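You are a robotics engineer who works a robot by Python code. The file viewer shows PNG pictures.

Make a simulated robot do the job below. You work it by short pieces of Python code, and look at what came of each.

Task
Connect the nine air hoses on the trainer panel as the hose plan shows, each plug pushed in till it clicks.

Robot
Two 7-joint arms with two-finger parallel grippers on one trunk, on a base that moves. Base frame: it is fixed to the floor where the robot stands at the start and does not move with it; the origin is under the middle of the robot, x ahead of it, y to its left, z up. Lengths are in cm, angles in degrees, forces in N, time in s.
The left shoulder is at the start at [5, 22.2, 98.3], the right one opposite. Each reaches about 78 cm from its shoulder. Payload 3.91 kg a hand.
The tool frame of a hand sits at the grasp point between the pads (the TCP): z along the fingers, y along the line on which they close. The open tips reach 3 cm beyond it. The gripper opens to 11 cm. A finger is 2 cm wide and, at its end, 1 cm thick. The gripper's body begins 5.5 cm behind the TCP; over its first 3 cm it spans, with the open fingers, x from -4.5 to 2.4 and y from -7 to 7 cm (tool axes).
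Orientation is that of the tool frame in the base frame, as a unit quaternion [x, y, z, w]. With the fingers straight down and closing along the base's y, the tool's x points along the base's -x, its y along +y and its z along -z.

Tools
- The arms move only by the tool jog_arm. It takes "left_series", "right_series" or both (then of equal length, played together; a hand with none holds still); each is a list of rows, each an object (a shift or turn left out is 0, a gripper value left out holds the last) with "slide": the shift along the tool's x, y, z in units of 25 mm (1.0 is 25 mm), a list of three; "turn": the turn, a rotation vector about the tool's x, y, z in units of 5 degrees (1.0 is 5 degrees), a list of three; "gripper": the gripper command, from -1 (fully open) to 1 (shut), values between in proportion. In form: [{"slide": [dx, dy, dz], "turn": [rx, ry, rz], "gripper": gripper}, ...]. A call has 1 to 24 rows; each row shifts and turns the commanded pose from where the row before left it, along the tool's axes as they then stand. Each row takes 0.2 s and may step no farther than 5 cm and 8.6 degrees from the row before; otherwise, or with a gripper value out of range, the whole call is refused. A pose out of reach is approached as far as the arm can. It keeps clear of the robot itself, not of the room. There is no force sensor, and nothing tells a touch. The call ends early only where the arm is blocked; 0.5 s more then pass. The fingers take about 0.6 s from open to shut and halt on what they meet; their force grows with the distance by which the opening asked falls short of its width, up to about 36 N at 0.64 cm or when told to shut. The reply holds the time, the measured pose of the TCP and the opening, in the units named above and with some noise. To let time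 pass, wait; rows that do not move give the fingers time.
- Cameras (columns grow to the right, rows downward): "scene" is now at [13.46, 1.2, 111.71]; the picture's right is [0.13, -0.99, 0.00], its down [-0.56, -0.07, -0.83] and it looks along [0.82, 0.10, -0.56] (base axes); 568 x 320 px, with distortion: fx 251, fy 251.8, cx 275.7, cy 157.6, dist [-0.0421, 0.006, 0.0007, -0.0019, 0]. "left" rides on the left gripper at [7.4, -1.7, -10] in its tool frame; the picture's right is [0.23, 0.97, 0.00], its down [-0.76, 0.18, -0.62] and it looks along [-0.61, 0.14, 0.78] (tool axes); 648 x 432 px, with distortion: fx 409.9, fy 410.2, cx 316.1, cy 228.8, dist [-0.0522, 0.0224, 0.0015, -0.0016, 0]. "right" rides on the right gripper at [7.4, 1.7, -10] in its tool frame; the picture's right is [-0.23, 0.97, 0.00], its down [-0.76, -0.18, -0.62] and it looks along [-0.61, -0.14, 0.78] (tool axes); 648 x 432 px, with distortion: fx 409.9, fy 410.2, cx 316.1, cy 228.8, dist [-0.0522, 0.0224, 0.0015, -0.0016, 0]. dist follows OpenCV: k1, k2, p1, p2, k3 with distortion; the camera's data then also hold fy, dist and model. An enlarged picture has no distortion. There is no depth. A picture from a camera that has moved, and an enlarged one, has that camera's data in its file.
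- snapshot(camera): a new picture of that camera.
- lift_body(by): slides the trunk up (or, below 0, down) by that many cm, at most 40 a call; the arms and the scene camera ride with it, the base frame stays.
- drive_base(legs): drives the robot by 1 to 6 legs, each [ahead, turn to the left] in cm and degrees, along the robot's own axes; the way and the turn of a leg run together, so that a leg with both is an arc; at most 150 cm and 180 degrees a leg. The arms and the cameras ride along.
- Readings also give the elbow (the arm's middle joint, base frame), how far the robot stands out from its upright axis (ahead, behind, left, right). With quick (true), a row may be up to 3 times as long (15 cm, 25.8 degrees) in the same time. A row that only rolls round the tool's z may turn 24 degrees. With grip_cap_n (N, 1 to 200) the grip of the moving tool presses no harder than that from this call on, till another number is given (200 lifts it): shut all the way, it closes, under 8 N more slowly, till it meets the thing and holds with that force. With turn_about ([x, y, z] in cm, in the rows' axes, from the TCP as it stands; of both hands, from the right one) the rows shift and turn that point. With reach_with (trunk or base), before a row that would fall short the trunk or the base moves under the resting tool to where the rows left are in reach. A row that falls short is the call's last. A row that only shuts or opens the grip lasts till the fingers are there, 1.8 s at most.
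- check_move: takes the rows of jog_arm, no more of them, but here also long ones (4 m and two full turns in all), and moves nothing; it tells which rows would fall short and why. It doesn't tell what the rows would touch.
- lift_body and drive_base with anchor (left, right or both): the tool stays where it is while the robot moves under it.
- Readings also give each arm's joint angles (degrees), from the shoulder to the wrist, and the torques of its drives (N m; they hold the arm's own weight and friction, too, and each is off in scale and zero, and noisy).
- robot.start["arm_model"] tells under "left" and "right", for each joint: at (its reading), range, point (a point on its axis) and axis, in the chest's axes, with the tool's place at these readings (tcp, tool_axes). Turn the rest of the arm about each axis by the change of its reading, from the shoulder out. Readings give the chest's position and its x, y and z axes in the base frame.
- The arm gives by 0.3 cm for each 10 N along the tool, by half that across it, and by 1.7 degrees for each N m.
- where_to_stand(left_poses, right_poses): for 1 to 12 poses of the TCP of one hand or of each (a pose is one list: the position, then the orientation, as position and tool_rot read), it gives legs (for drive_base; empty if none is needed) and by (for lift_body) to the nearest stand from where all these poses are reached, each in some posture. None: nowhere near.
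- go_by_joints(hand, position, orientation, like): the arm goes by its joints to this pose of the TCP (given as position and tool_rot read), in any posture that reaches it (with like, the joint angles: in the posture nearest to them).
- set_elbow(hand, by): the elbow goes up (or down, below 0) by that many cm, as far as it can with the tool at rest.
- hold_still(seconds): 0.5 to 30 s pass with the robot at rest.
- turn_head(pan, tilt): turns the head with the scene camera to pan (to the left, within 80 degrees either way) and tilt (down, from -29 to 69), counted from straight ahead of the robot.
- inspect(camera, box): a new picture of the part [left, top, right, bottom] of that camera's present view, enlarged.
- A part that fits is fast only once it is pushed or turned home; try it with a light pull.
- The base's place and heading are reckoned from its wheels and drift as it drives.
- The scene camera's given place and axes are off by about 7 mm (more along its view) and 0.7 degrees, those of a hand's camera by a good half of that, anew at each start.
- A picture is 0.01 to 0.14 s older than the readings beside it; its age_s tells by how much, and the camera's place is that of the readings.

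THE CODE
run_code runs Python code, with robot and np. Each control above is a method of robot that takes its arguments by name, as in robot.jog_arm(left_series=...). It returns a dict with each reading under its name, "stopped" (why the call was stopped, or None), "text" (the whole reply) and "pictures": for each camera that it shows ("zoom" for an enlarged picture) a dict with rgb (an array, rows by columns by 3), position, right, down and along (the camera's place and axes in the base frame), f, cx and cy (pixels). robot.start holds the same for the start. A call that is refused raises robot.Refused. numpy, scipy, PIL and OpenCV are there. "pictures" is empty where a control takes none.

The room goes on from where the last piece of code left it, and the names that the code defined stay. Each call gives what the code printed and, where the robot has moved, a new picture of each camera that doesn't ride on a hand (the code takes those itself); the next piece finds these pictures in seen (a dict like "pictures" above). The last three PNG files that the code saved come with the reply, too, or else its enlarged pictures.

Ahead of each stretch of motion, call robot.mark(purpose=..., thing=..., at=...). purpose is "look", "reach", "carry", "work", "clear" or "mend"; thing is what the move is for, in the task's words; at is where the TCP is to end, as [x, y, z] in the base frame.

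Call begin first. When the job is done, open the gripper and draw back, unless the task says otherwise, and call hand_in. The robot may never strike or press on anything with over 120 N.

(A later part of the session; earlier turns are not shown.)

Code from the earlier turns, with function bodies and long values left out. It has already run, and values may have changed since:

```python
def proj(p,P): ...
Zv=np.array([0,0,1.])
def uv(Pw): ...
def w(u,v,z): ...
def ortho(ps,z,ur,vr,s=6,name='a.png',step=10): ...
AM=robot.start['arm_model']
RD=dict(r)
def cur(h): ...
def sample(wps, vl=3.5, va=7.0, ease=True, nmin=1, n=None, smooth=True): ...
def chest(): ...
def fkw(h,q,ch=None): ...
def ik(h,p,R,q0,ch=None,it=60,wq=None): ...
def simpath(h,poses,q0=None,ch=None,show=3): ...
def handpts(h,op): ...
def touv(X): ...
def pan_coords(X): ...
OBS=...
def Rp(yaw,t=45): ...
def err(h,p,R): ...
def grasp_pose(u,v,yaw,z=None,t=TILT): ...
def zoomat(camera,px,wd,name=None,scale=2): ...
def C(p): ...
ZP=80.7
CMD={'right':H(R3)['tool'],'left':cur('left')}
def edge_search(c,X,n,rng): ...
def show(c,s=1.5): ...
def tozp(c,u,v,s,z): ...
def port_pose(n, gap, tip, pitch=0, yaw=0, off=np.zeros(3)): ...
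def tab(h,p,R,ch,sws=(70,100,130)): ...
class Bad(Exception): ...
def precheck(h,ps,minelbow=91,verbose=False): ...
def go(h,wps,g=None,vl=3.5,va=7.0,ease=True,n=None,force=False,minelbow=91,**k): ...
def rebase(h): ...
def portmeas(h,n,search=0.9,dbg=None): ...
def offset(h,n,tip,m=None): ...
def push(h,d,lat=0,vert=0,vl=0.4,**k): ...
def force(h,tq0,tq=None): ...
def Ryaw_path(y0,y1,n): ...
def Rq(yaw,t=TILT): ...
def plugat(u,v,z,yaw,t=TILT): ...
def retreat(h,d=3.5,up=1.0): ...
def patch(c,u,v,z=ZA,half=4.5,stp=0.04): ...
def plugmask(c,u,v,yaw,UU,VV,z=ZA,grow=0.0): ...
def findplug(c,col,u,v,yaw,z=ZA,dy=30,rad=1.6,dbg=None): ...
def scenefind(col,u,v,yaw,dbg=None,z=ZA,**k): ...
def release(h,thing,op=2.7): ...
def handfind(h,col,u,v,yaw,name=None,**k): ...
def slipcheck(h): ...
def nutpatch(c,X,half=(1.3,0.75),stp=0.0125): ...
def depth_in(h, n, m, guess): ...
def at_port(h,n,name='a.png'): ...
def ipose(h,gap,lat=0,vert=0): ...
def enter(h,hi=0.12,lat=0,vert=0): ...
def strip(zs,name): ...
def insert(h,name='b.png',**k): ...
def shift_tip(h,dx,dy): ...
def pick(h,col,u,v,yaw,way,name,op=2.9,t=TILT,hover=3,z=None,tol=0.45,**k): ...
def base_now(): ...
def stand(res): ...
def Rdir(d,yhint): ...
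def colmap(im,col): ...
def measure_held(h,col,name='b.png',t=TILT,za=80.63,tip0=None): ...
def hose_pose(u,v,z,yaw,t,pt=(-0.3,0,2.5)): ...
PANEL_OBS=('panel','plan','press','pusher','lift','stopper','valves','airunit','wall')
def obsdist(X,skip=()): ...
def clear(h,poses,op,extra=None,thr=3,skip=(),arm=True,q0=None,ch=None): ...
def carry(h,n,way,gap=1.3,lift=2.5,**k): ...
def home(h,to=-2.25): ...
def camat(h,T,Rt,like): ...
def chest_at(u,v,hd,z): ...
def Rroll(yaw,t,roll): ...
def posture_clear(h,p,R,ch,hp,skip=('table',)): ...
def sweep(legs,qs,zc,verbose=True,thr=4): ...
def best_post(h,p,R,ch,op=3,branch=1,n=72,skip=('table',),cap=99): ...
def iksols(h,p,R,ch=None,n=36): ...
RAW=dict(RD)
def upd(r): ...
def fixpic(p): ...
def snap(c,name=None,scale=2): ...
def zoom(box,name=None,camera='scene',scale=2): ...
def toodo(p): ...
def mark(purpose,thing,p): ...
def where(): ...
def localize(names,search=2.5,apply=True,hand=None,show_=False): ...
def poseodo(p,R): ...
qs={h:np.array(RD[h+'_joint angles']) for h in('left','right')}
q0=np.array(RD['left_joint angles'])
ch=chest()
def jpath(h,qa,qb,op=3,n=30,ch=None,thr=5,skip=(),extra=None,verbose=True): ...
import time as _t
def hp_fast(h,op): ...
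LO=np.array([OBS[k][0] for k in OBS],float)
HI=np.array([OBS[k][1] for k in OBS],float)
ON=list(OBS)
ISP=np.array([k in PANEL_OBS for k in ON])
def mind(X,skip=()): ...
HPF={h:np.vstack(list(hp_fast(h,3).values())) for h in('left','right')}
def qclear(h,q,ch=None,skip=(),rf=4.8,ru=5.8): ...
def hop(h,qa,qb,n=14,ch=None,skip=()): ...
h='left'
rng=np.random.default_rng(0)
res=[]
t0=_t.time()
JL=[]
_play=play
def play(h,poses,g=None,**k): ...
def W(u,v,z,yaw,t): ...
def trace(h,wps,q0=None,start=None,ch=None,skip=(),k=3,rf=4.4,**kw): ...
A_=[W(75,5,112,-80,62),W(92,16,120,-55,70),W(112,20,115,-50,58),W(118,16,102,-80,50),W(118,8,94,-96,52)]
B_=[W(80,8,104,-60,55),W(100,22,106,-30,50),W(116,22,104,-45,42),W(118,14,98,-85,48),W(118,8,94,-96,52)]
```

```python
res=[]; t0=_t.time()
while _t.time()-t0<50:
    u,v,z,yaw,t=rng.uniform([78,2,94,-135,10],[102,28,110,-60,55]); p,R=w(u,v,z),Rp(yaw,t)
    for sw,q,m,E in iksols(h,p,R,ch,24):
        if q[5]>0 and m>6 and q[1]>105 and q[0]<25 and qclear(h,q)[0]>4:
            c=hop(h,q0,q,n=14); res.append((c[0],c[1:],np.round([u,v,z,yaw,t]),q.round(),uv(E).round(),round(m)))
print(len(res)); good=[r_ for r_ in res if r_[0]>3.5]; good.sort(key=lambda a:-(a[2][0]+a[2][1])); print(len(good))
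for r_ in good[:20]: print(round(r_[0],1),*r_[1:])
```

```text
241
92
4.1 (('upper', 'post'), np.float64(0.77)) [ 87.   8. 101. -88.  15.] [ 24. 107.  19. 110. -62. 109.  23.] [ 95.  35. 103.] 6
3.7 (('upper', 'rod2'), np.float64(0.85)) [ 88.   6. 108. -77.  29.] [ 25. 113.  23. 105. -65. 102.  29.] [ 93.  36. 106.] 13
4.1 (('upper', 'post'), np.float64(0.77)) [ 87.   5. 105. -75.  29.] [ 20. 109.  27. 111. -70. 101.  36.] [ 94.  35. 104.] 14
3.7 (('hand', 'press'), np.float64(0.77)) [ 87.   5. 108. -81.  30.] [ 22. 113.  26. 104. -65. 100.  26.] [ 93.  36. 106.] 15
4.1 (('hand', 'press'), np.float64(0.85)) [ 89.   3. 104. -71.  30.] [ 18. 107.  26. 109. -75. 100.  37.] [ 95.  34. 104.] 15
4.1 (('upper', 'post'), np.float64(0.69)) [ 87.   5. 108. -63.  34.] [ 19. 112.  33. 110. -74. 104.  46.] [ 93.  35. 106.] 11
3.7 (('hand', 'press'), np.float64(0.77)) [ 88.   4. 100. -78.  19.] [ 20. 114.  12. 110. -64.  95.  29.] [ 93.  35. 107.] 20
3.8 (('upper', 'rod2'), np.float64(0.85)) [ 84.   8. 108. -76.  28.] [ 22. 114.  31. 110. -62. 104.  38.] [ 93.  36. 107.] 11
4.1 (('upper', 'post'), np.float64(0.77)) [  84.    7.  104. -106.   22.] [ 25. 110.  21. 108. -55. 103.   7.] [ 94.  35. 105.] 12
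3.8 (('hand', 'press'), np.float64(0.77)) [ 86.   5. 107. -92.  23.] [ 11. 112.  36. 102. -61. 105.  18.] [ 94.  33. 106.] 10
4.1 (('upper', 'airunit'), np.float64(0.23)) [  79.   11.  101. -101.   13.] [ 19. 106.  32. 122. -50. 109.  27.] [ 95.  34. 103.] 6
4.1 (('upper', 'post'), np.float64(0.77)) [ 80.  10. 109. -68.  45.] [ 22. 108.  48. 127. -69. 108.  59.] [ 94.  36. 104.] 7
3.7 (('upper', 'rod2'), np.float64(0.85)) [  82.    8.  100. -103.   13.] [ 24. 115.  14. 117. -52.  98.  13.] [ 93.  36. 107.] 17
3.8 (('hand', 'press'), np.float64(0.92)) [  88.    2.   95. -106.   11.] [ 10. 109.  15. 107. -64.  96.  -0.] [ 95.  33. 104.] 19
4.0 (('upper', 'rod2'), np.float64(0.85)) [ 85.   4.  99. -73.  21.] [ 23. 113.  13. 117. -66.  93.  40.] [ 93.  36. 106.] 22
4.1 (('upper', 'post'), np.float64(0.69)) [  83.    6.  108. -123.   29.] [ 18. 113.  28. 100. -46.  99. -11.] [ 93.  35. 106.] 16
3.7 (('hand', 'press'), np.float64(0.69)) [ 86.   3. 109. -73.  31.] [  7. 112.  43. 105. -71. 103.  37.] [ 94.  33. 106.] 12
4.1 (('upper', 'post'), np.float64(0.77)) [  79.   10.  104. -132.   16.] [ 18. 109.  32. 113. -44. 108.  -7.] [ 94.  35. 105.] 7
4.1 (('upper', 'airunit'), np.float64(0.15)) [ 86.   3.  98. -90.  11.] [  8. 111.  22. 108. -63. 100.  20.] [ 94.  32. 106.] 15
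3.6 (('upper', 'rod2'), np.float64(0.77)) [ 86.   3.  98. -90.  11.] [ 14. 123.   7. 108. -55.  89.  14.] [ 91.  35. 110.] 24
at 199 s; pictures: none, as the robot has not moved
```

```python
for (u,v,z,yaw,t) in [(80,2,97,-90,22),(78,4,98,-85,25),(82,4,95,-85,15),(76,0,98,-90,30)]:
    p,R=W(u,v,z,yaw,t); print((u,v,z,yaw,t))
    for sw,q,m,E in iksols(h,p,R,ch,36):
        if q[5]>0 and m>5 and q[1]>105 and -40<q[0]<25: print('  ',sw,q.round(),round(m),uv(E).round(),hop(h,q0,q,n=16))
P1=W(80,2,97,-90,22)
qa=[s for s in iksols(h,*P1,ch,36) if s[1][5]>0 and s[1][1]>105 and abs(s[0]-130)<1][0][1]
C_=[W(90,16,94,-80,18),W(104,24,94,-72,22),W(114,22,95,-80,32),W(117.3,13,94,-94,46),W(117,6,90,-96,52)]
trace('left',C_,q0=qa,start=P1,k=2);
```

```text
(80, 2, 97, -90, 22)
   90.0 [  6. 109.  29. 122. -66.  89.  33.] 22 [ 94.  32. 105.] (np.float64(3.9333908176142005), ('upper', 'airunit'), np.float64(0.2))
   100.0 [ 15. 117.  16. 122. -61.  81.  29.] 22 [ 93.  34. 108.] (np.float64(4.027624032913249), ('upper', 'post'), np.float64(0.67))
   110.0 [ 18. 126.   8. 122. -55.  74.  25.] 21 [ 90.  36. 111.] (np.float64(2.8510213018353125), ('upper', 'rod2'), np.float64(0.73))
   120.0 [ 19. 134.   2. 122. -49.  67.  19.] 13 [ 87.  37. 114.] (np.float64(1.7526327071314505), ('upper', 'rod2'), np.float64(0.67))
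(78, 4, 98, -85, 25)
   90.0 [ 12. 110.  29. 127. -65.  89.  44.] 17 [ 94.  33. 105.] (np.float64(4.043709982217378), ('upper', 'airunit'), np.float64(0.2))
   100.0 [ 20. 118.  17. 127. -61.  81.  39.] 17 [ 92.  36. 108.] (np.float64(3.559361281712836), ('upper', 'rod2'), np.float64(0.8))
   110.0 [ 24. 127.   9. 127. -55.  74.  35.] 17 [ 90.  38. 111.] (np.float64(2.149971047007777), ('upper', 'rod2'), np.float64(0.73))
(82, 4, 95, -85, 15)
   90.0 [ 12. 108.  20. 122. -65.  94.  35.] 21 [ 95.  33. 104.] (np.float64(3.9707270466494977), ('upper', 'airunit'), np.float64(0.2))
   100.0 [ 18. 117.  10. 122. -61.  86.  31.] 22 [ 93.  35. 108.] (np.float64(3.9585417988720737), ('upper', 'rod2'), np.float64(0.8))
   110.0 [ 20. 125.   3. 122. -55.  79.  26.] 22 [ 90.  36. 111.] (np.float64(2.7720897966405422), ('upper', 'rod2'), np.float64(0.73))
   120.0 [ 20. 134.  -2. 122. -49.  72.  21.] 13 [ 88.  37. 114.] (np.float64(1.781250112167931), ('upper', 'rod2'), np.float64(0.67))
(76, 0, 98, -90, 30)
   80.0 [-37. 105.  80. 126. -76.  94.  46.] 18 [ 95.  27. 102.] (np.float64(3.591613159869701), ('upper', 'airunit'), np.float64(0.2))
   90.0 [-10. 109.  49. 126. -72.  85.  44.] 18 [ 94.  30. 105.] (np.float64(3.7925147843945846), ('upper', 'airunit'), np.float64(0.2))
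   100.0 [  5. 116.  31. 126. -67.  77.  40.] 18 [ 93.  32. 108.] (np.float64(4.149978486279511), ('upper', 'airunit'), np.float64(0.2))
   110.0 [ 12. 124.  19. 126. -61.  69.  36.] 18 [ 91.  34. 111.] (np.float64(3.5247223830502454), ('upper', 'rod2'), np.float64(0.73))
   120.0 [ 16. 132.  12. 126. -55.  61.  31.] 15 [ 88.  36. 114.] (np.float64(2.2766331436073104), ('upper', 'rod2'), np.float64(0.67))
   130.0 [ 18. 141.   6. 126. -47.  54.  24.] 6 [ 85.  37. 117.] (np.float64(1.1962885101494765), ('upper', 'rod2'), np.float64(0.67))
1 [83.  7. 96.] [ 32. 142. -15. 127. -44.  64.  10.] e 0.0 m 4 E [ 84.  42. 115.] 5.0 ('upper', 'post')
3 [87. 13. 94.] [ 46. 144. -30. 129. -47.  69.   4.] e 0.0 m 2 E [ 83.  47. 112.] 4.3 ('upper', 'post')
5 [91. 17. 94.] [ 56. 146. -41. 126. -51.  76.  -2.] e 0.0 m 0 E [ 82.  51. 109.] 3.5 ('upper', 'post')
7 [97. 22. 94.] [ 67. 146. -51. 117. -57.  83. -11.] e 0.0 m 1 E [ 82.  53. 105.] 2.4 ('upper', 'post')
9 [104.  24.  94.] [ 67. 143. -56. 104. -60.  83. -18.] e 0.0 m 4 E [ 84.  52. 104.] 2.1 ('upper', 'rod1')
11 [111.  23.  95.] [ 68. 132. -56.  85. -60.  83. -32.] e 0.0 m 15 E [ 88.  49. 102.] -0.7 ('upper', 'rod1')
13 [116.  20.  95.] [ 69. 120. -54.  67. -59.  85. -47.] e 0.0 m 26 E [ 92.  45. 100.] -2.4 ('upper', 'rod2')
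15 [117.  12.  94.] [ 71. 108. -53.  57. -56.  83. -56.] e 0.0 m 31 E [95. 40. 98.] -0.6 ('upper', 'rod2')
17 [117.   7.  91.] [ 74. 103. -61.  57. -51.  74. -59.] e 0.0 m 40 E [95. 38. 96.] 1.4 ('upper', 'rod2')
18 [117.   6.  90.] [ 74. 103. -64.  58. -49.  72. -59.] e 0.0 m 42 E [95. 37. 96.] 1.7 ('upper', 'rod2')
worst (np.float64(-2.4), ('upper', 'rod2'), 13) maxerr 0.00 n 19
at 199 s; pictures: none, as the robot has not moved
```

```python
print('shoulder',uv(fkw(h,q0)[2][1]), where())
RG=np.array(AM['left']['range'])
def marg(q): return np.minimum(q-RG[:,0],RG[:,1]-q).min()
def tcp_len(h,qa,qb,n=8,ch=None):
    P=np.array([fkw(h,qa+s*(qb-qa),ch)[0] for s in np.linspace(0,1,n)]); return np.linalg.norm(np.diff(P,axis=0),axis=1).sum()
def opt_via(h,qs0,qe,init,cap=4.2,T=25,ch=None,sig=12,wl=0.02,skip=()):
    def cost(qa):
        if marg(qa)<7: return 99
        a=hop(h,qs0,qa,12,ch,skip)[0]
        if a<-3: return 20-a
        b=hop(h,qa,qe,12,ch,skip)[0]
        return -min(a,cap)-min(b,cap)-min(a,b,cap)+wl*(tcp_len(h,qs0,qa,ch=ch)+tcp_len(h,qa,qe,ch=ch))+0.002*(np.abs(qa-qs0).sum()+np.abs(qe-qa).sum())
    best=np.array(init,float); cb=cost(best); t0=_t.time()
    while _t.time()-t0<T:
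        f=(_t.time()-t0)/T; q=best+rng.normal(size=7)*sig*(1-0.85*f)*(rng.random(7)<0.6); c=cost(q)
        if c<cb: best,cb=q,c
    return best,cb
PB_=W(116.3,18,97,-88,40)
for sw,q,m,E in iksols(h,*PB_,ch,36):
    if q[5]>0 and m>3 and q[1]>95 and q[0]<50: print(sw,q.round(),round(m),uv(E).round(),qclear(h,q))
```

```text
base [44.1  32.37] heading -84.2 chest z 94.1 [44.7, 29.3, 50.2, 58.3]
shoulder [66.64 29.85 94.12] None
100.0 [ 49. 124. -52.  62. -38.  79. -57.] 23 [ 91.  43. 105.] (np.float64(2.283987164517412), ('upper', 'rod2'))
110.0 [ 42. 127. -55.  62. -29.  76. -61.] 20 [ 90.  43. 107.] (np.float64(3.870322027981672), ('hand', 'wall'))
120.0 [ 35. 130. -58.  62. -19.  74. -66.] 17 [ 89.  42. 109.] (np.float64(3.8713904621555884), ('hand', 'wall'))
130.0 [ 28. 132. -62.  62.  -9.  73. -71.] 15 [ 89.  40. 111.] (np.float64(3.872333421202484), ('hand', 'wall'))
140.0 [ 22. 135. -66.  62.   1.  72. -77.] 12 [ 88.  39. 113.] (np.float64(3.873101576652445), ('hand', 'wall'))
150.0 [ 15. 137. -70.  62.  12.  73. -82.] 10 [ 88.  37. 114.] (np.float64(3.8736594739268355), ('hand', 'wall'))
160.0 [  8. 138. -74.  62.  22.  74. -88.] 9 [ 88.  35. 115.] (np.float64(3.8739916522453797), ('hand', 'wall'))
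170.0 [  2. 139. -78.  62.  31.  77. -92.] 8 [ 87.  32. 115.] (np.float64(3.8741035548730167), ('hand', 'wall'))
180.0 [ -5. 140. -83.  62.  41.  80. -97.] 7 [ 87.  30. 116.] (np.float64(3.8740171395135263), ('hand', 'wall'))
190.0 [ -11.  141.  -87.   62.   50.   83. -100.] 6 [ 87.  28. 115.] (np.float64(3.8737637149704227), ('hand', 'wall'))
200.0 [ -18.  141.  -92.   62.   59.   88. -103.] 6 [ 88.  25. 115.] (np.float64(3.873377120576251), ('hand', 'wall'))
210.0 [ -24.  140.  -96.   62.   67.   92. -106.] 7 [ 88.  23. 114.] (np.float64(3.8728891384577793), ('hand', 'wall'))
220.0 [ -31.  140. -100.   62.   75.   97. -108.] 7 [ 88.  21. 113.] (np.float64(3.8723274019442186), ('hand', 'wall'))
230.0 [ -37.  139. -105.   62.   84.  102. -108.] 8 [ 89.  20. 111.] (np.float64(3.8717150257196806), ('hand', 'wall'))
240.0 [ -44.  137. -109.   62.   92.  108. -109.] 7 [ 90.  18. 109.] (np.float64(3.87107087454271), ('hand', 'wall'))
at 199 s; pictures: none, as the robot has not moved
```

```python
def sol(h,P,sw,ch=None,br=1,up=True):
    c=[s for s in iksols(h,*P,ch,72) if s[1][5]*br>0 and abs(s[0]-sw)<1 and ((s[1][1]>90)==up)]
    return ik(h,*P,c[0][1],ch)[0] if c else None
G_=grasp_pose(116.8,-4.8,-96,ZP,52)
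for sw in (90,100,110,120,130):
    for up in (True,False):
        q=sol(h,G_,sw,up=up)
        if q is not None:
            pts=fkw(h,q)[2]; f=np.linspace(0,1,40)[:,None]; print(sw,q.round(),uv(pts[3]).round(1),'fore-panel %.1f'%(obsdist(pts[3]+f*(pts[5]-pts[3]))['panel']-4.2))
for PBx,sw in [(W(116.3,18,97,-88,40),140),(W(116.8,10,93,-94,48),130)]:
    qB=sol(h,PBx,sw); qA,c=opt_via(h,q0,qB,[10,125,0,110,-55,85,10],T=25)
    pA,RA,pts,_=fkw(h,qA); print('via',qA.round(),uv(pA).round(),uv(RA[:,2]).round(2),hop(h,q0,qA,24),hop(h,qA,qB,24),'qB',qB.round(),c)
    trace(h,[(G_[0]+4*Zv+w(0,4,0),G_[1]),G_],q0=qB,start=PBx,k=2,rf=4.2,vl=2.5)
```

```text
90 [ 111.   89. -110.   49.  -45.   61.  -64.] [96.5 30.7 94.2] fore-panel 1.7
100 [-12.  94.   4.  49. -34.  58. -68.] [96.4 30.5 96.1] fore-panel 1.6
110 [-13.  99.  -5.  49. -22.  56. -72.] [96.2 30.1 97.8] fore-panel 1.5
120 [-16. 103. -11.  49. -11.  55. -77.] [96.  29.4 99.5] fore-panel 1.2
130 [-20. 107. -16.  49.   2.  55. -82.] [ 95.6  28.4 101. ] fore-panel 0.9
via [  7. 118.  68. 102. -34.  87.  43.] [ 67.  13. 121.] [-0.51 -0.62 -0.6 ] (np.float64(4.024228495971454), ('upper', 'rod2'), np.float64(0.74)) (np.float64(-1.9845220399363654), ('hand', 'press'), np.float64(0.61)) qB [ 22. 135. -66.  62.   1.  72. -77.] 3.041335707265429
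1 [117.  15.  95.] [ 19. 131. -62.  62.   2.  69. -77.] e 0.0 m 15 E [ 90.  37. 112.] 3.4 ('hand', 'wall')
3 [117.  10.  93.] [ 16. 126. -57.  62.   3.  65. -78.] e 0.0 m 20 E [ 91.  36. 110.] 2.7 ('hand', 'panel')
5 [117.   6.  91.] [ 12. 120. -51.  60.   2.  61. -79.] e 0.0 m 26 E [ 93.  34. 108.] 2.4 ('hand', 'wall')
7 [117.   3.  88.] [  6. 113. -42.  56.   1.  59. -81.] e 0.0 m 33 E [ 94.  32. 105.] 1.7 ('hand', 'wall')
9 [117.  -1.  85.] [ -6. 107. -27.  52.  -3.  56. -80.] e 0.0 m 39 E [ 95.  30. 102.] 1.1 ('hand', 'footL')
11 [117.  -3.  83.] [-18. 105. -14.  49.  -4.  55. -80.] e 0.0 m 42 E [ 96.  29. 100.] 0.1 ('hand', 'table')
worst (np.float64(0.1), ('hand', 'table'), 11) maxerr 0.01 n 12
via [ 13. 127.  45.  94. -47.  80.  30.] [ 75.   3. 122.] [-0.22 -0.78 -0.59] (np.float64(3.042806753852955), ('upper', 'rod2'), np.float64(0.7)) (np.float64(-2.2976986359568725), ('fore', 'panel'), np.float64(0.7)) qB [ 22. 123. -56.  60.  -2.  66. -78.] 3.6353688325958036
1 [117.   7.  91.] [ 18. 118. -51.  59.  -2.  63. -78.] e 0.0 m 28 E [ 93.  35. 107.] 2.1 ('hand', 'wall')
3 [117.   3.  88.] [ 11. 112. -42.  56.  -4.  59. -78.] e 0.0 m 35 E [ 95.  33. 104.] 1.7 ('hand', 'wall')
5 [117.  -1.  85.] [ -2. 105. -26.  52.  -9.  57. -77.] e 0.0 m 41 E [ 96.  31. 101.] 1.1 ('hand', 'footL')
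7 [117.  -3.  83.] [-16. 102. -10.  49. -12.  55. -77.] e 0.0 m 44 E [96. 29. 99.] 0.1 ('hand', 'table')
worst (np.float64(0.1), ('hand', 'table'), 7) maxerr 0.01 n 8
at 199 s; pictures: none, as the robot has not moved
```

```python
C_=[W(90,15,97,-70,22),W(104,22,97,-62,26),W(114.5,20,96,-78,34),W(116.8,10,93,-94,48)]
for P1,sws in [(W(76,0,100,-85,35),(90,110,130,150)),(W(80,4,100,-80,30),(110,130,150)),(W(72,-4,98,-90,40),(110,130,150))]:
    for sw in sws:
        qa=sol(h,P1,sw)
        if qa is None: continue
        print(uv(P1[0]),sw,qa.round(),hop(h,q0,qa,16),end=' | ')
        qe,_=trace('left',C_,q0=qa,start=P1,k=0); print('     end',qe.round())
```

```text
[ 76.   0. 100.] 90 [ -7. 110.  50. 127. -74.  85.  50.] (np.float64(3.8492762823758335), ('upper', 'airunit'), np.float64(0.2)) | worst (np.float64(-5.9), ('upper', 'rod2'), 12) maxerr 0.01 n 18
     end [ 94. 104. -65.  60. -67.  85. -51.]
[ 76.   0. 100.] 110 [ 15. 125.  21. 127. -64.  68.  43.] (np.float64(3.2263960252549255), ('upper', 'rod2'), np.float64(0.73)) | worst (np.float64(-5.5), ('upper', 'rod2'), 13) maxerr 0.01 n 18
     end [ 91. 104. -64.  60. -66.  84. -51.]
[ 76.   0. 100.] 130 [ 21. 142.   7. 127. -50.  53.  32.] (np.float64(0.8237092135523829), ('upper', 'rod2'), np.float64(0.67)) | worst (np.float64(-2.6), ('upper', 'rod2'), 14) maxerr 0.01 n 18
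     end [ 74. 107. -57.  60. -56.  79. -54.]
[ 80.   4. 100.] 110 [ 30. 130.   4. 126. -56.  71.  35.] (np.float64(1.1928472830671595), ('upper', 'rod2'), np.float64(0.73)) | worst (np.float64(-4.1), ('upper', 'rod2'), 13) maxerr 0.01 n 17
     end [ 82. 105. -60.  60. -61.  82. -52.]
[ 80.   4. 100.] 130 [ 29. 147.  -5. 126. -42.  58.  22.] (np.float64(-0.4602474857491501), ('upper', 'rod2'), np.float64(0.67)) | worst (np.float64(-2.3), ('upper', 'rod2'), 14) maxerr 0.00 n 17
     end [ 72. 107. -56.  60. -54.  78. -54.]
[72. -4. 98.] 110 [ -5. 122.  37. 129. -77.  64.  52.] (np.float64(4.1451359886446655), ('upper', 'post'), np.float64(0.6)) | worst (np.float64(-6.1), ('upper', 'rod2'), 11) maxerr 2.39 n 20
     end [-62.  78. 101.  60. -77.  90. -49.]
[72. -4. 98.] 130 [  8. 138.  18. 129. -65.  47.  45.] (np.float64(2.4530457628975944), ('upper', 'rod2'), np.float64(0.67)) | worst (np.float64(-4.0), ('upper', 'rod2'), 16) maxerr 0.01 n 20
     end [ 81. 105. -59.  60. -60.  81. -53.]
at 199 s; pictures: none, as the robot has not moved
```

```python
R6=snap('right','a.png',1.5); print(uv(R6['position']),uv(R6['along']))
for zc in (94,100,104,108):
    chz=(chest()[0]+[0,0,zc-chest()[0][2]],chest()[1]); out=[]
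    for sw in (70,80,90,100,110,120):
        for up in (True,False):
            q=sol(h,G_,sw,chz,up=up)
            if q is not None:
                pts=fkw(h,q,chz)[2]; f=np.linspace(0,1,40)[:,None]; out.append((sw,int(q[0]),int(q[1]),round(obsdist(pts[3]+f*(pts[5]-pts[3]))['panel']-4.2,1))); break
    print(zc,out)
# probe: a pose that needs a higher trunk
for z in (165,172,180):
    r=robot.where_to_stand(left_poses=[poseodo(w(70,25,z),Rp(-90,175))]); print(z,r.get('legs'),r.get('by'),stand(r) if r.get('legs') is not None else None)
```

```text
[ 21.06  -1.63 101.62] [ 0.24  0.06 -0.97]
94 [(70, 14, 82, 1.5), (80, 14, 86, 1.6), (90, -61, 90, 1.7), (100, -12, 94, 1.6), (110, -12, 98, 1.5), (120, -15, 102, 1.2)]
100 [(70, 9, 76, 1.3), (80, 8, 80, 1.5), (90, 13, 84, 1.6), (100, 51, 87, 1.5), (110, -50, 93, 1.4), (120, -37, 97, 1.2)]
104 [(70, 11, 73, 1.0), (80, 11, 76, 1.2), (90, 16, 80, 1.3), (100, 30, 83, 1.3), (110, 65, 85, 1.2), (120, 102, 83, 1.0)]
108 [(70, 15, 69, 0.6), (80, 17, 72, 0.8), (90, 21, 75, 0.8), (100, 29, 78, 0.8), (110, 44, 80, 0.7), (120, 64, 80, 0.5)]
165 [] 10.0 (array([44.1, 32.4]), np.float64(-84.2), 10.0)
172 [] 20.0 (array([44.1, 32.4]), np.float64(-84.2), 20.0)
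180 [] 20.0 (array([44.1, 32.4]), np.float64(-84.2), 20.0)
at 199 s; pictures: scene, a.png
```

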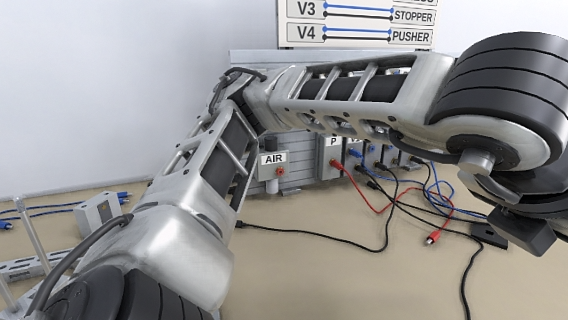

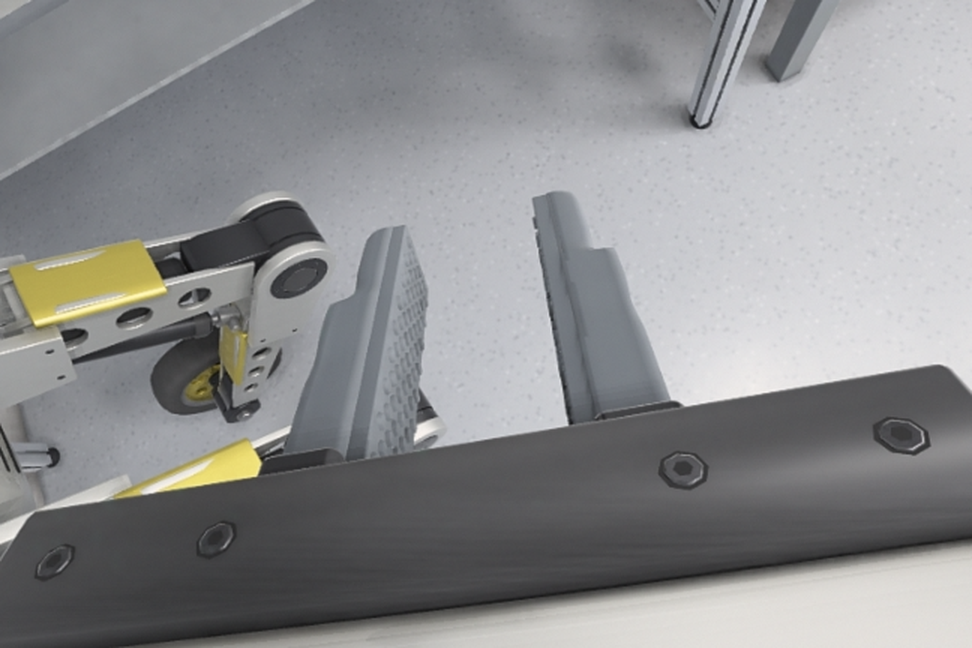

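```python
def edge_u(v): return 59.3+0.047*(v-12)
PR=[]; t0=_t.time(); n=0
while _t.time()-t0<60 and n<120:
    n+=1
    if n%2: u,v,z=rng.uniform([100,-25,140],[125,60,175]); d=np.array([u-60,v-30,z-115.])
    else: u,v,z=rng.uniform([120,-25,85],[146,60,125]); d=np.array([u-60,v-30,z-100.])
    R=Rdir(d,None)
    r=robot.where_to_stand(left_poses=[poseodo(w(u,v,z),R)])
    if r.get('legs'):
        s=stand(r); PR.append((round(edge_u(s[0][1])-s[0][0],1),s[0][1],s[1],94.1+s[2]))
print(n,len(PR))
for a in sorted(set(PR))[:50]: print(a)
print(RD['clock'])
```

```text
120 19
(np.float64(19.1), np.float64(1.8), np.float64(-99.2), 114.1)
(np.float64(19.1), np.float64(1.8), np.float64(-84.2), 94.1)
(np.float64(19.1), np.float64(1.8), np.float64(-84.2), 104.1)
(np.float64(19.1), np.float64(1.8), np.float64(-84.2), 114.1)
(np.float64(19.5), np.float64(54.8), np.float64(-84.2), 104.1)
(np.float64(19.5), np.float64(54.8), np.float64(-84.2), 114.1)
(np.float64(20.3), np.float64(9.2), np.float64(-84.2), 94.1)
(np.float64(20.3), np.float64(9.2), np.float64(-84.2), 114.1)
(np.float64(21.4), np.float64(16.7), np.float64(-84.2), 114.1)
199.5
at 199 s; pictures: scene
```

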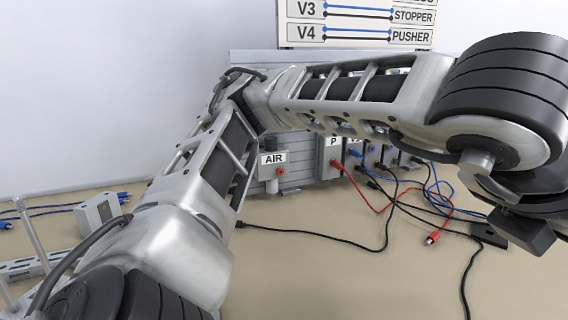

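```python
S16=snap('scene'); c=C(S16); zs=[c]
for (u,v) in [(90,-20),(75,-20),(90,5),(75,0)]:
    zs.append(C(zoomat('scene',proj(c,w(u,v,80)),200)))
ortho(zs,80.3,(56,104),(-50,30),s=12,name='a.png',step=5);
```

```text
at 199 s; pictures: a.png
```

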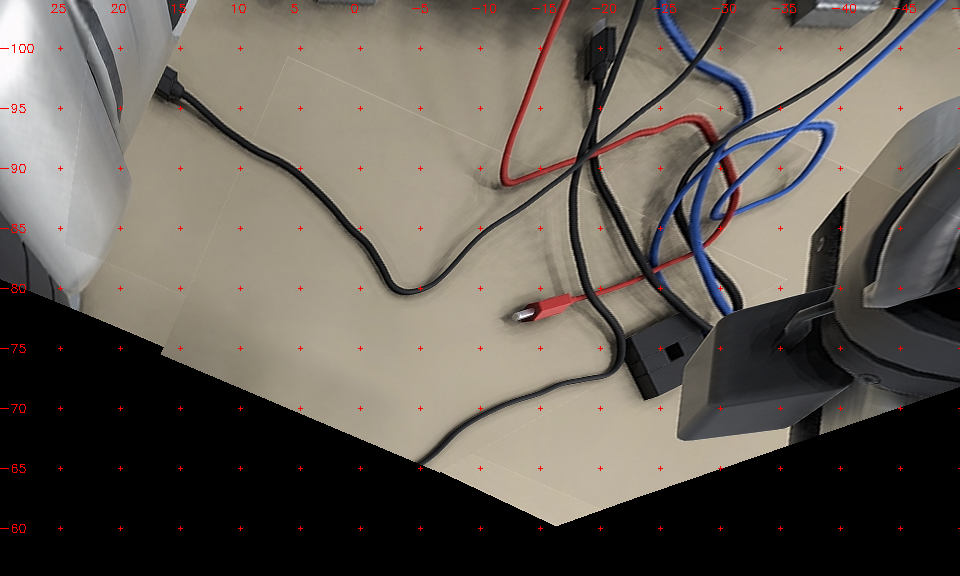

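```python
def opt_vias(h,qs0,qe,inits,cap=4.0,T=40,ch=None,sig=8,wl=0.015,skip=(),mm=7):
    Q=[qs0]+[np.array(a,float) for a in inits]+[qe]
    def seg(a,b):
        c=hop(h,a,b,11,ch,skip)[0]; return -min(c,cap)+max(0,cap-c)**2*0.5+wl*tcp_len(h,a,b,ch=ch)+0.002*np.abs(b-a).sum()
    cs=[seg(Q[i],Q[i+1]) for i in range(len(Q)-1)]; t0=_t.time()
    while _t.time()-t0<T:
        f=(_t.time()-t0)/T; i=rng.integers(1,len(Q)-1); q=Q[i]+rng.normal(size=7)*sig*(1-0.85*f)*(rng.random(7)<0.5)
        if marg(q)<mm: continue
        a=seg(Q[i-1],q)
        if a-cap>cs[i-1]+cs[i]: continue
        b=seg(q,Q[i+1])
        if a+b<cs[i-1]+cs[i]: Q[i]=q; cs[i-1],cs[i]=a,b
    for i in range(len(Q)-1):
        p,R,pts,_=fkw(h,Q[i+1],ch); print(Q[i+1].round(),'tcp',uv(p).round(),uv(R[:,2]).round(2),'E',uv(pts[3]).round(),hop(h,Q[i],Q[i+1],30,ch,skip),'len %.0f'%tcp_len(h,Q[i],Q[i+1],ch=ch))
    return Q
PBx=W(116.3,17,97,-88,42); qB=sol(h,PBx,140)
for P2 in [W(98,22,95,-75,20),W(100,22,97,-65,25)]:
    for sw,q,m,E in iksols(h,*P2,ch,18):
        if q[5]>0 and q[1]>95 and q[0]<60: print(sw,q.round(),round(m),uv(E).round(),qclear(h,q))
Qin=opt_vias(h,q0,qB,[[12,117,15,120,-60,82,30],[30,135,-30,100,-40,90,-25]],T=60)
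```

```text
[ 39.  93.  -2. 115. -43.  79.  71.] tcp [ 76.   2. 100.] [-0.65 -0.4  -0.65] E [96. 32. 97.] (np.float64(3.9543131247448473), ('upper', 'airunit'), np.float64(0.28)) len 20
[ 29. 137.  -2. 113. -38.  78. -33.] tcp [ 82.   6. 103.] [-0.07 -0.38 -0.92] E [ 86.  41. 114.] (np.float64(4.0038361987868845), ('upper', 'rod2'), np.float64(0.31)) len 8
[ 21. 134. -65.  63.   3.  71. -77.] tcp [116.  17.  97.] [ 0.02 -0.67 -0.74] E [ 88.  39. 113.] (np.float64(-1.807466105195246), ('hand', 'press'), np.float64(0.38)) len 39
at 199 s; pictures: none, as the robot has not moved
```

```python
def hopok(h,qa,qb,thr=3.3,n=12,ch=None,skip=()):
    order=sorted(range(1,n),key=lambda i:abs(i-n/2))
    return all(qclear(h,qa+i/n*(qb-qa),ch,skip)[0]>thr for i in order)
V2=[]; t0=_t.time(); n=0
while _t.time()-t0<70:
    u,v,z,yaw,t=rng.uniform([84,8,90,-120,0],[112,30,122,30,75]); p,R=W(u,v,z,yaw,t)
    if mind(HPF[h]@R.T+p).min()<4: continue
    for sw,q,m,E in iksols(h,p,R,ch,18):
        if q[5]>0 and m>5 and q[1]>90 and q[0]<70 and qclear(h,q)[0]>3.8:
            n+=1
            if hopok(h,q,qB): V2.append((q,np.round([u,v,z,yaw,t]),hop(h,q0,q,12)))
print(n,len(V2)); V2.sort(key=lambda a:-a[2][0])
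for a in V2[:12]: print(a[0].round(),a[1],a[2])
```

```text
771 147
[ 44. 138. -40.  76. -64. 103.  27.] [109.  28. 103. -14.   9.] (np.float64(-2.677676949847399), ('fore', 'press'), np.float64(0.64))
[ 49. 137. -46.  82. -63. 104.  19.] [108.  29.  98. -25.   1.] (np.float64(-2.928440161103826), ('fore', 'press'), np.float64(0.64))
[ 48. 138. -47.  76. -44.  90. -45.] [109.  23. 102. -86.  26.] (np.float64(-3.1416548770025114), ('fore', 'panel'), np.float64(0.64))
[ 47. 135. -43.  80. -61.  88.  -3.] [111.  23. 100. -49.  19.] (np.float64(-3.4229568236552677), ('fore', 'press'), np.float64(0.64))
[ 38. 141. -17.  54. -63.  96.  -8.] [111.  27. 120. -43.  40.] (np.float64(-3.627581224911057), ('fore', 'panel'), np.float64(0.55))
[ 45. 130. -44.  70. -66. 105. -16.] [112.  28.  97. -55.   1.] (np.float64(-3.702418713472489), ('fore', 'panel'), np.float64(0.73))
[ 39. 131. -36.  69. -62. 108. -31.] [110.  26. 101. -73.   2.] (np.float64(-3.795946116534455), ('fore', 'panel'), np.float64(0.64))
[ 47. 134. -53.  53. -12.  98. -72.] [ 111.   24.  108. -103.   56.] (np.float64(-3.916047534643556), ('fore', 'panel'), np.float64(0.55))
[ 36. 130. -38.  53. -33. 100. -64.] [ 111.   21.  106. -101.   35.] (np.float64(-3.944411726804307), ('fore', 'panel'), np.float64(0.64))
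[ 31. 140. -48.  74. -46.  90. -21.] [111.  24. 100. -58.   8.] (np.float64(-4.21970846006275), ('fore', 'panel'), np.float64(0.64))
[ 35. 139. -15.  51. -71. 106.  -2.] [111.  30. 118. -33.  30.] (np.float64(-4.256702534164947), ('fore', 'panel'), np.float64(0.55))
[ 39. 141. -56.  87. -53.  83.   8.] [109.  26.  93. -34.   5.] (np.float64(-4.260464447976247), ('hand', 'table'), np.float64(0.64))
at 199 s; pictures: none, as the robot has not moved
```

```python
V1=[]; t0=_t.time()
while _t.time()-t0<30:
    q=rng.uniform([-10,115,-30,100,-90,50,-40],[40,142,50,132,-25,108,70])
    if qclear(h,q)[0]>4 and hopok(h,q0,q,3.2): V1.append(q)
print(len(V1)); sols=[]; t0=_t.time(); n=0
while _t.time()-t0<50:
    a=V1[rng.integers(len(V1))]; b=V2[rng.integers(len(V2))][0]; n+=1
    if hopok(h,a,b,2.0): sols.append((tcp_len(h,q0,a)+tcp_len(h,a,b)+tcp_len(h,b,qB),hop(h,a,b,20),a,b))
print(n,len(sols)); sols.sort(key=lambda s:s[0]-10*min(s[1][0],4))
for s in sols[:8]: print(round(s[0]),s[1],s[2].round(),uv(fkw(h,s[2])[0]).round(),s[3].round(),uv(fkw(h,s[3])[0]).round())
```

```text
322
7142 148
109 (np.float64(4.122339714214213), ('hand', 'panel'), np.float64(0.74)) [ 23. 116.  47. 124. -78.  88.  -3.] [ 77.   6. 116.] [ 36. 140. -16.  51. -51.  93. -20.] [110.  24. 121.]
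114 (np.float64(4.416636902680136), ('upper', 'post'), np.float64(1.0)) [ 22. 117.  36. 115. -73.  94.  40.] [ 83.   5. 112.] [ 39. 123.  10.  25. -54. 110. -49.] [112.  28. 120.]
114 (np.float64(4.365420798285662), ('hand', 'plan'), np.float64(0.53)) [ 24. 115.  46. 101. -89.  88.  14.] [ 88.   8. 126.] [ 36. 140. -16.  51. -51.  93. -20.] [110.  24. 121.]
102 (np.float64(2.5560186961050806), ('hand', 'panel'), np.float64(0.89)) [ 10. 128.  42. 119. -39.  99.   8.] [ 72.  10. 105.] [ 44. 138. -40.  76. -64. 103.  27.] [109.  28. 103.]
117 (np.float64(4.315801383098226), ('hand', 'plan'), np.float64(0.68)) [ 12. 124.  39. 113. -48.  74.  30.] [ 71.   2. 111.] [ 36. 140. -16.  51. -51.  93. -20.] [110.  24. 121.]
117 (np.float64(4.557855931615953), ('hand', 'panel'), np.float64(0.74)) [ 24. 115.  46. 101. -89.  88.  14.] [ 88.   8. 126.] [ 37. 140. -21.  44. -39. 100. -36.] [109.  26. 121.]
99 (np.float64(2.222635088566333), ('hand', 'press'), np.float64(0.58)) [  8. 127.  23. 125. -65. 108.  59.] [83.  9. 98.] [ 47. 136. -25.  65. -69. 108.  -6.] [110.  30. 110.]
117 (np.float64(4.708366294867951), ('upper', 'post'), np.float64(1.0)) [ 24. 115.  46. 101. -89.  88.  14.] [ 88.   8. 126.] [ 38. 141. -17.  54. -63.  96.  -8.] [111.  27. 120.]
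at 199 s; pictures: none, as the robot has not moved
```

```python
cands=[]
for PBx in [W(116.5,16,99,-90,45),W(116.8,10,93,-94,48),W(116.5,14,104,-90,55)]:
    for sw in (70,80,90,100,110):
        for s in iksols(h,*PBx,ch,36):
            if abs(s[0]-sw)<1 and s[1][5]>0 and s[1][0]>60 and s[2]>5: print(uv(PBx[0]),sw,s[1].round(),uv(s[3]).round(),qclear(h,s[1],rf=4.4)); cands.append((PBx,s[1]))
```

```text
[116.5  16.   99. ] 70 [ 67. 112. -41.  58. -60.  89. -49.] [94. 41. 99.] (np.float64(-1.4302396585408959), ('upper', 'rod2'))
[116.8  10.   93. ] 70 [ 84. 105. -61.  60. -62.  82. -52.] [95. 39. 96.] (np.float64(0.22530762718909347), ('upper', 'rod2'))
[116.8  10.   93. ] 80 [ 69. 108. -55.  60. -53.  78. -55.] [95. 39. 98.] (np.float64(-0.30176054540366604), ('upper', 'rod2'))
at 199 s; pictures: none, as the robot has not moved
```

```python
def q_for(h,P,qg,ch=None): 
    q,e=ik(h,*P,np.array(qg,float),ch,it=200); return q,e
for PBx in [W(117,5,96,-94,54),W(116.5,7,102,-90,58)]:
    qB,e=q_for(h,PBx,[110,90,-80,50,-60,80,-55]); print('qB',qB.round(),e,qclear(h,qB,rf=4.4),uv(fkw(h,qB)[2][3]).round())
    Qin=opt_vias(h,q0,qB,[[125,88,-35,90,-85,70,0]],T=25,cap=3.0)
```

```text
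qB [113.  95. -76.  54. -73.  84. -49.] 7.581782314713949e-05 (np.float64(2.091777657207601), ('hand', 'wall')) [96. 34. 94.]
[138.  92. -36.  65. -99.  82. -22.] tcp [116.  23. 125.] [ 0.32 -0.91  0.25] E [96. 34. 95.] (np.float64(1.4329980190717915), ('hand', 'plan'), np.float64(0.76)) len 81
[113.  95. -76.  54. -73.  84. -49.] tcp [117.   5.  96.] [-0.06 -0.81 -0.59] E [96. 34. 94.] (np.float64(2.091777657207601), ('hand', 'wall'), np.float64(1.0)) len 36
qB [119.  95. -67.  57. -81.  90. -41.] 0.013608064715358865 (np.float64(2.368484917827763), ('hand', 'panel')) [96. 34. 95.]
[ 139.   95.  -43.   72. -108.   65.   -3.] tcp [118.  25. 128.] [ 0.54 -0.75  0.38] E [96. 35. 94.] (np.float64(1.289163295295631), ('hand', 'plan'), np.float64(0.76)) len 86
[119.  95. -67.  57. -81.  90. -41.] tcp [116.   7. 102.] [-0.   -0.85 -0.53] E [96. 34. 95.] (np.float64(2.368484917827763), ('hand', 'panel'), np.float64(1.0)) len 33
at 199 s; pictures: none, as the robot has not moved
```

```python
P2=W(115,19,116,-78,72); q2,e=q_for(h,P2,[115,92,-40,65,-90,85,-25]); print(q2.round(),e,qclear(h,q2),uv(fkw(h,q2)[2][3]).round())
PBx=W(116.6,6,97,-92,55); qB,e=q_for(h,PBx,[105,92,-66,54,-73,84,-49]); print(qB.round(),qclear(h,qB,rf=4.4),hop(h,q2,qB,20))
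Qin=opt_vias(h,q0,q2,[[120,88,-30,115,-95,85,35]],T=30,cap=4.0)
```

```text
[ 128.   84.  -26.   59. -115.  111.  -32.] 0.0020464274615136966 (np.float64(4.640889308948924), ('upper', 'post')) [96. 31. 98.]
[104.  98. -67.  59. -71.  83. -45.] (np.float64(2.7199873213967622), ('upper', 'post')) (np.float64(1.151568489998226), ('hand', 'panel'), np.float64(0.58))
[ 123.   84.  -60.  129. -107.  107.   46.] tcp [ 87.   4. 110.] [ 0.44 -0.79 -0.43] E [96. 30. 98.] (np.float64(4.806476025386144), ('upper', 'post'), np.float64(1.0)) len 33
[ 128.   84.  -26.   59. -115.  111.  -32.] tcp [115.  19. 116.] [ 0.2  -0.93 -0.31] E [96. 31. 98.] (np.float64(3.957618748430896), ('hand', 'panel'), np.float64(0.48)) len 35
at 199 s; pictures: none, as the robot has not moved
```

```python
PBx=W(117,7,97,-93,54); qB,e=q_for(h,PBx,[100,94,-62,54,-73,84,-49]); print(qB.round(),qclear(h,qB,rf=4.4),uv(fkw(h,qB)[2][3]).round())
Qin=opt_vias(h,q0,qB,[[123,84,-60,129,-107,105,46],[120,88,-26,55,-105,100,-35]],T=70,cap=4.0,sig=6,mm=8)
for a,b in zip(Qin[:-1],Qin[1:]): print([ (round(c[0],1),c[1][1]) for c in [qclear(h,a+s*(b-a),skip=('post',)) for s in np.linspace(0,1,9)]])
```

```text
[100.  98. -62.  56. -71.  85. -48.] (np.float64(2.383502859453273), ('hand', 'wall')) [96. 35. 95.]
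[ 122.   87.  -56.  130. -101.  100.   74.] tcp [ 86.   4. 110.] [ 0.32 -0.86 -0.39] E [96. 31. 97.] (np.float64(4.612865933719292), ('upper', 'post'), np.float64(1.0)) len 32
[123.  89. -25.  56. -99. 103. -16.] tcp [115.  19. 117.] [ 0.09 -0.99 -0.14] E [96. 33. 96.] (np.float64(4.043542081662373), ('hand', 'panel'), np.float64(0.52)) len 36
[100.  98. -62.  56. -71.  85. -48.] tcp [117.   7.  97.] [-0.04 -0.81 -0.59] E [96. 35. 95.] (np.float64(2.383502859453273), ('hand', 'wall'), np.float64(1.0)) len 24
[(np.float64(5.8), 'press'), (np.float64(5.6), 'press'), (np.float64(6.0), 'press'), (np.float64(7.0), 'press'), (np.float64(8.1), 'airunit'), (np.float64(9.1), 'panel'), (np.float64(10.4), 'panel'), (np.float64(9.2), 'rod2'), (np.float64(7.3), 'block')]
[(np.float64(7.3), 'block'), (np.float64(7.2), 'block'), (np.float64(6.5), 'press'), (np.float64(5.6), 'panel'), (np.float64(4.1), 'panel'), (np.float64(4.3), 'panel'), (np.float64(5.2), 'panel'), (np.float64(5.5), 'panel'), (np.float64(5.3), 'wall')]
[(np.float64(5.3), 'wall'), (np.float64(4.9), 'wall'), (np.float64(4.5), 'wall'), (np.float64(4.1), 'panel'), (np.float64(3.2), 'panel'), (np.float64(2.4), 'panel'), (np.float64(2.5), 'panel'), (np.float64(2.8), 'wall'), (np.float64(2.4), 'wall')]
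at 199 s; pictures: none, as the robot has not moved
```

```python
def hopto(h,q,show=True):
    p,R,_,_=fkw(h,np.array(q,float)); pp=poseodo(p,R); t0=RD['clock']
    r=upd(robot.go_by_joints(hand=h,position=list(pp[:3]),orientation=list(pp[3:]),like=[float(a) for a in q]))
    if r['stopped']: print('STOPPED',r['stopped']); CMD[h]=cur(h); raise Bad('stopped')
    CMD[h]=(p,R)
    if show: print('hop %.1fs'%(RD['clock']-t0),'dq',(np.array(RD[h+'_joint angles'])-q).round(1),'dev',*err(h,p,R),'E',uv(RD[h+'_elbow']).round(1))
    return r
print(poseodo(*G_))
mark('reach','black hose behind the panel',G_[0])
r=hopto('left',Qin[1]); print(r['text'])
```

```text
[115.15654402262447, 21.600571729538867, 82.67601557206599, 0.6680251997361575, -0.6013094629059947, 0.32581765989454275, 0.29327822087228866]
STOPPED stopped (right hand): the arm was blocked; the commanded pose is now the measured one
Traceback (most recent call last):
  File "code131", line 10, in <module>
    r=hopto('left',Qin[1]); print(r['text'])
  File "code131", line 4, in hopto
    if r['stopped']: print('STOPPED',r['stopped']); CMD[h]=cur(h); raise Bad('stopped')
                                                                   ^^^^^^^^^^^^^^^^^^^^
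Bad: stopped
at 202 s; pictures: scene
```

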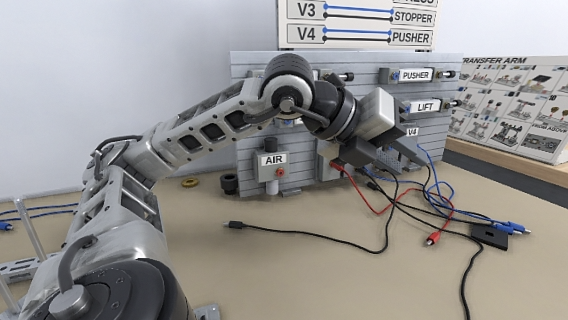

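```python
print(RAW['stopped'])
for k,v in RAW.items(): print(k,v)
where()
for hh in('left','right'):
    p,R=cur(hh); print(hh,uv(p),uv(R[:,2]).round(2),'cmd',uv(CMD[hh][0]),'elbow',uv(RD[hh+'_elbow']))
print(np.array(RD['left_joint angles'])-Qin[1], np.array(RD['right_joint angles'])-qs['right'])
snap('right','a.png',1.5); snap('left','b.png',1.5); snap('scene','c.png',2);
```

```text
stopped (right hand): the arm was blocked; the commanded pose is now the measured one
stopped stopped (right hand): the arm was blocked; the commanded pose is now the measured one
text clock: 14.1
left_position: [80.78, 14.57, 130.22]
left_tool_rot: [-0.11, 0.994, 0.0, 0.001]
left_opening: 11.02
left_joint angles: [124.8, 29.6, -81.3, 87.0, -58.4, 115.3, -112.9]
left_joint torques: [10.91, -0.01, 3.7, -2.07, -0.07, -0.08, -0.12]
left_elbow: [64.44, 34.32, 136.05]
right_position: [78.55, -16.04, 124.92]
right_tool_rot: [-0.111, 0.994, 0.0, -0.001]
right_opening: 11.0
right_joint angles: [115.4, 45.8, -68.1, 116.2, -53.1, 115.2, -97.4]
right_joint torques: [10.98, -0.54, 2.89, -3.84, 0.21, 0.04, 0.04]
right_elbow: [79.5, -41.69, 130.56]
trunk travel left (down, up): [-44.5, 3.7]
robot x, y, heading: [46.13, -5.94, 12.6]
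stands out: [42.9, 29.3, 41.8, 49.0]
chest position: [46.07, -5.78, 120.27]
chest axes: [[0.9755, 0.2201, 0.0], [-0.2201, 0.9755, 0.0], [0.0, 0.0, 1.0]]
head pan, tilt: [-41.9, 42.1]
clock 201.8
left_position [78.38, 12.54, 97.83]
left_tool_rot [0.812, -0.326, 0.185, 0.448]
left_opening 3.03
left_joint angles [100.5, 94.5, -66.6, 132.1, -90.8, 61.8, 71.7]
left_joint torques [4.0, -1.69, 3.97, -1.61, -0.44, -0.66, -0.03]
left_elbow [87.13, 52.94, 94.76]
right_position [24.3, 4.1, 89.68]
right_tool_rot [0.905, -0.056, 0.422, 0.026]
right_opening 2.91
right_joint angles [94.3, 99.4, -75.0, 136.1, -52.9, 59.1, -30.3]
right_joint torques [4.39, -0.1, 3.4, -2.15, 0.62, -0.97, 0.02]
right_elbow [-12.22, 22.99, 94.56]
trunk travel left (down, up) [-18.5, 29.7]
robot x, y, heading [36.52, 40.83, -72.2]
stands out [43.2, 29.3, 58.4, 58.2]
chest position [36.37, 40.82, 94.41]
chest axes [[0.3102, -0.9507, 0.0], [0.9507, 0.3102, -0.0003], [0.0003, 0.0001, 1.0]]
head pan, tilt [62.0, 20.0]
pictures {}
left joints allow a turn about the tool's z of [250.0, -100.0]
right joints allow a turn about the tool's z of [200.0, -140.0]
right hand out of reach, approached as far as the arm can row 9 (row 9: joint 5 at its end (1 is at the shoulder); short by 0.2 cm and 4.0 degrees)
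stopped in leg 3 the robot was blocked (the scanner: something stands in the base's way); the commanded pose is now the measured one
stopped (right hand) the arm was blocked; the commanded pose is now the measured one
base [44.1  32.38] heading -84.2 chest z 94.4 [43.2, 29.3, 58.4, 58.2]
left [79.15 -4.01 97.83] [-0.17 -0.83 -0.53] cmd [79.15 -4.01 97.83] elbow [96.12 33.69 94.76]
right [24.5  -1.   89.68] [ 0.72 -0.25 -0.64] cmd [24.36 -1.09 89.53] elbow [-7.29 25.08 94.56]
[-21.61   7.66 -10.69   2.13  10.67 -38.14  -1.82] [ 0.4  0.  -0.7  0.2 -0.3 -0.3  0.1]
at 202 s; pictures: a.png, b.png, c.png
```

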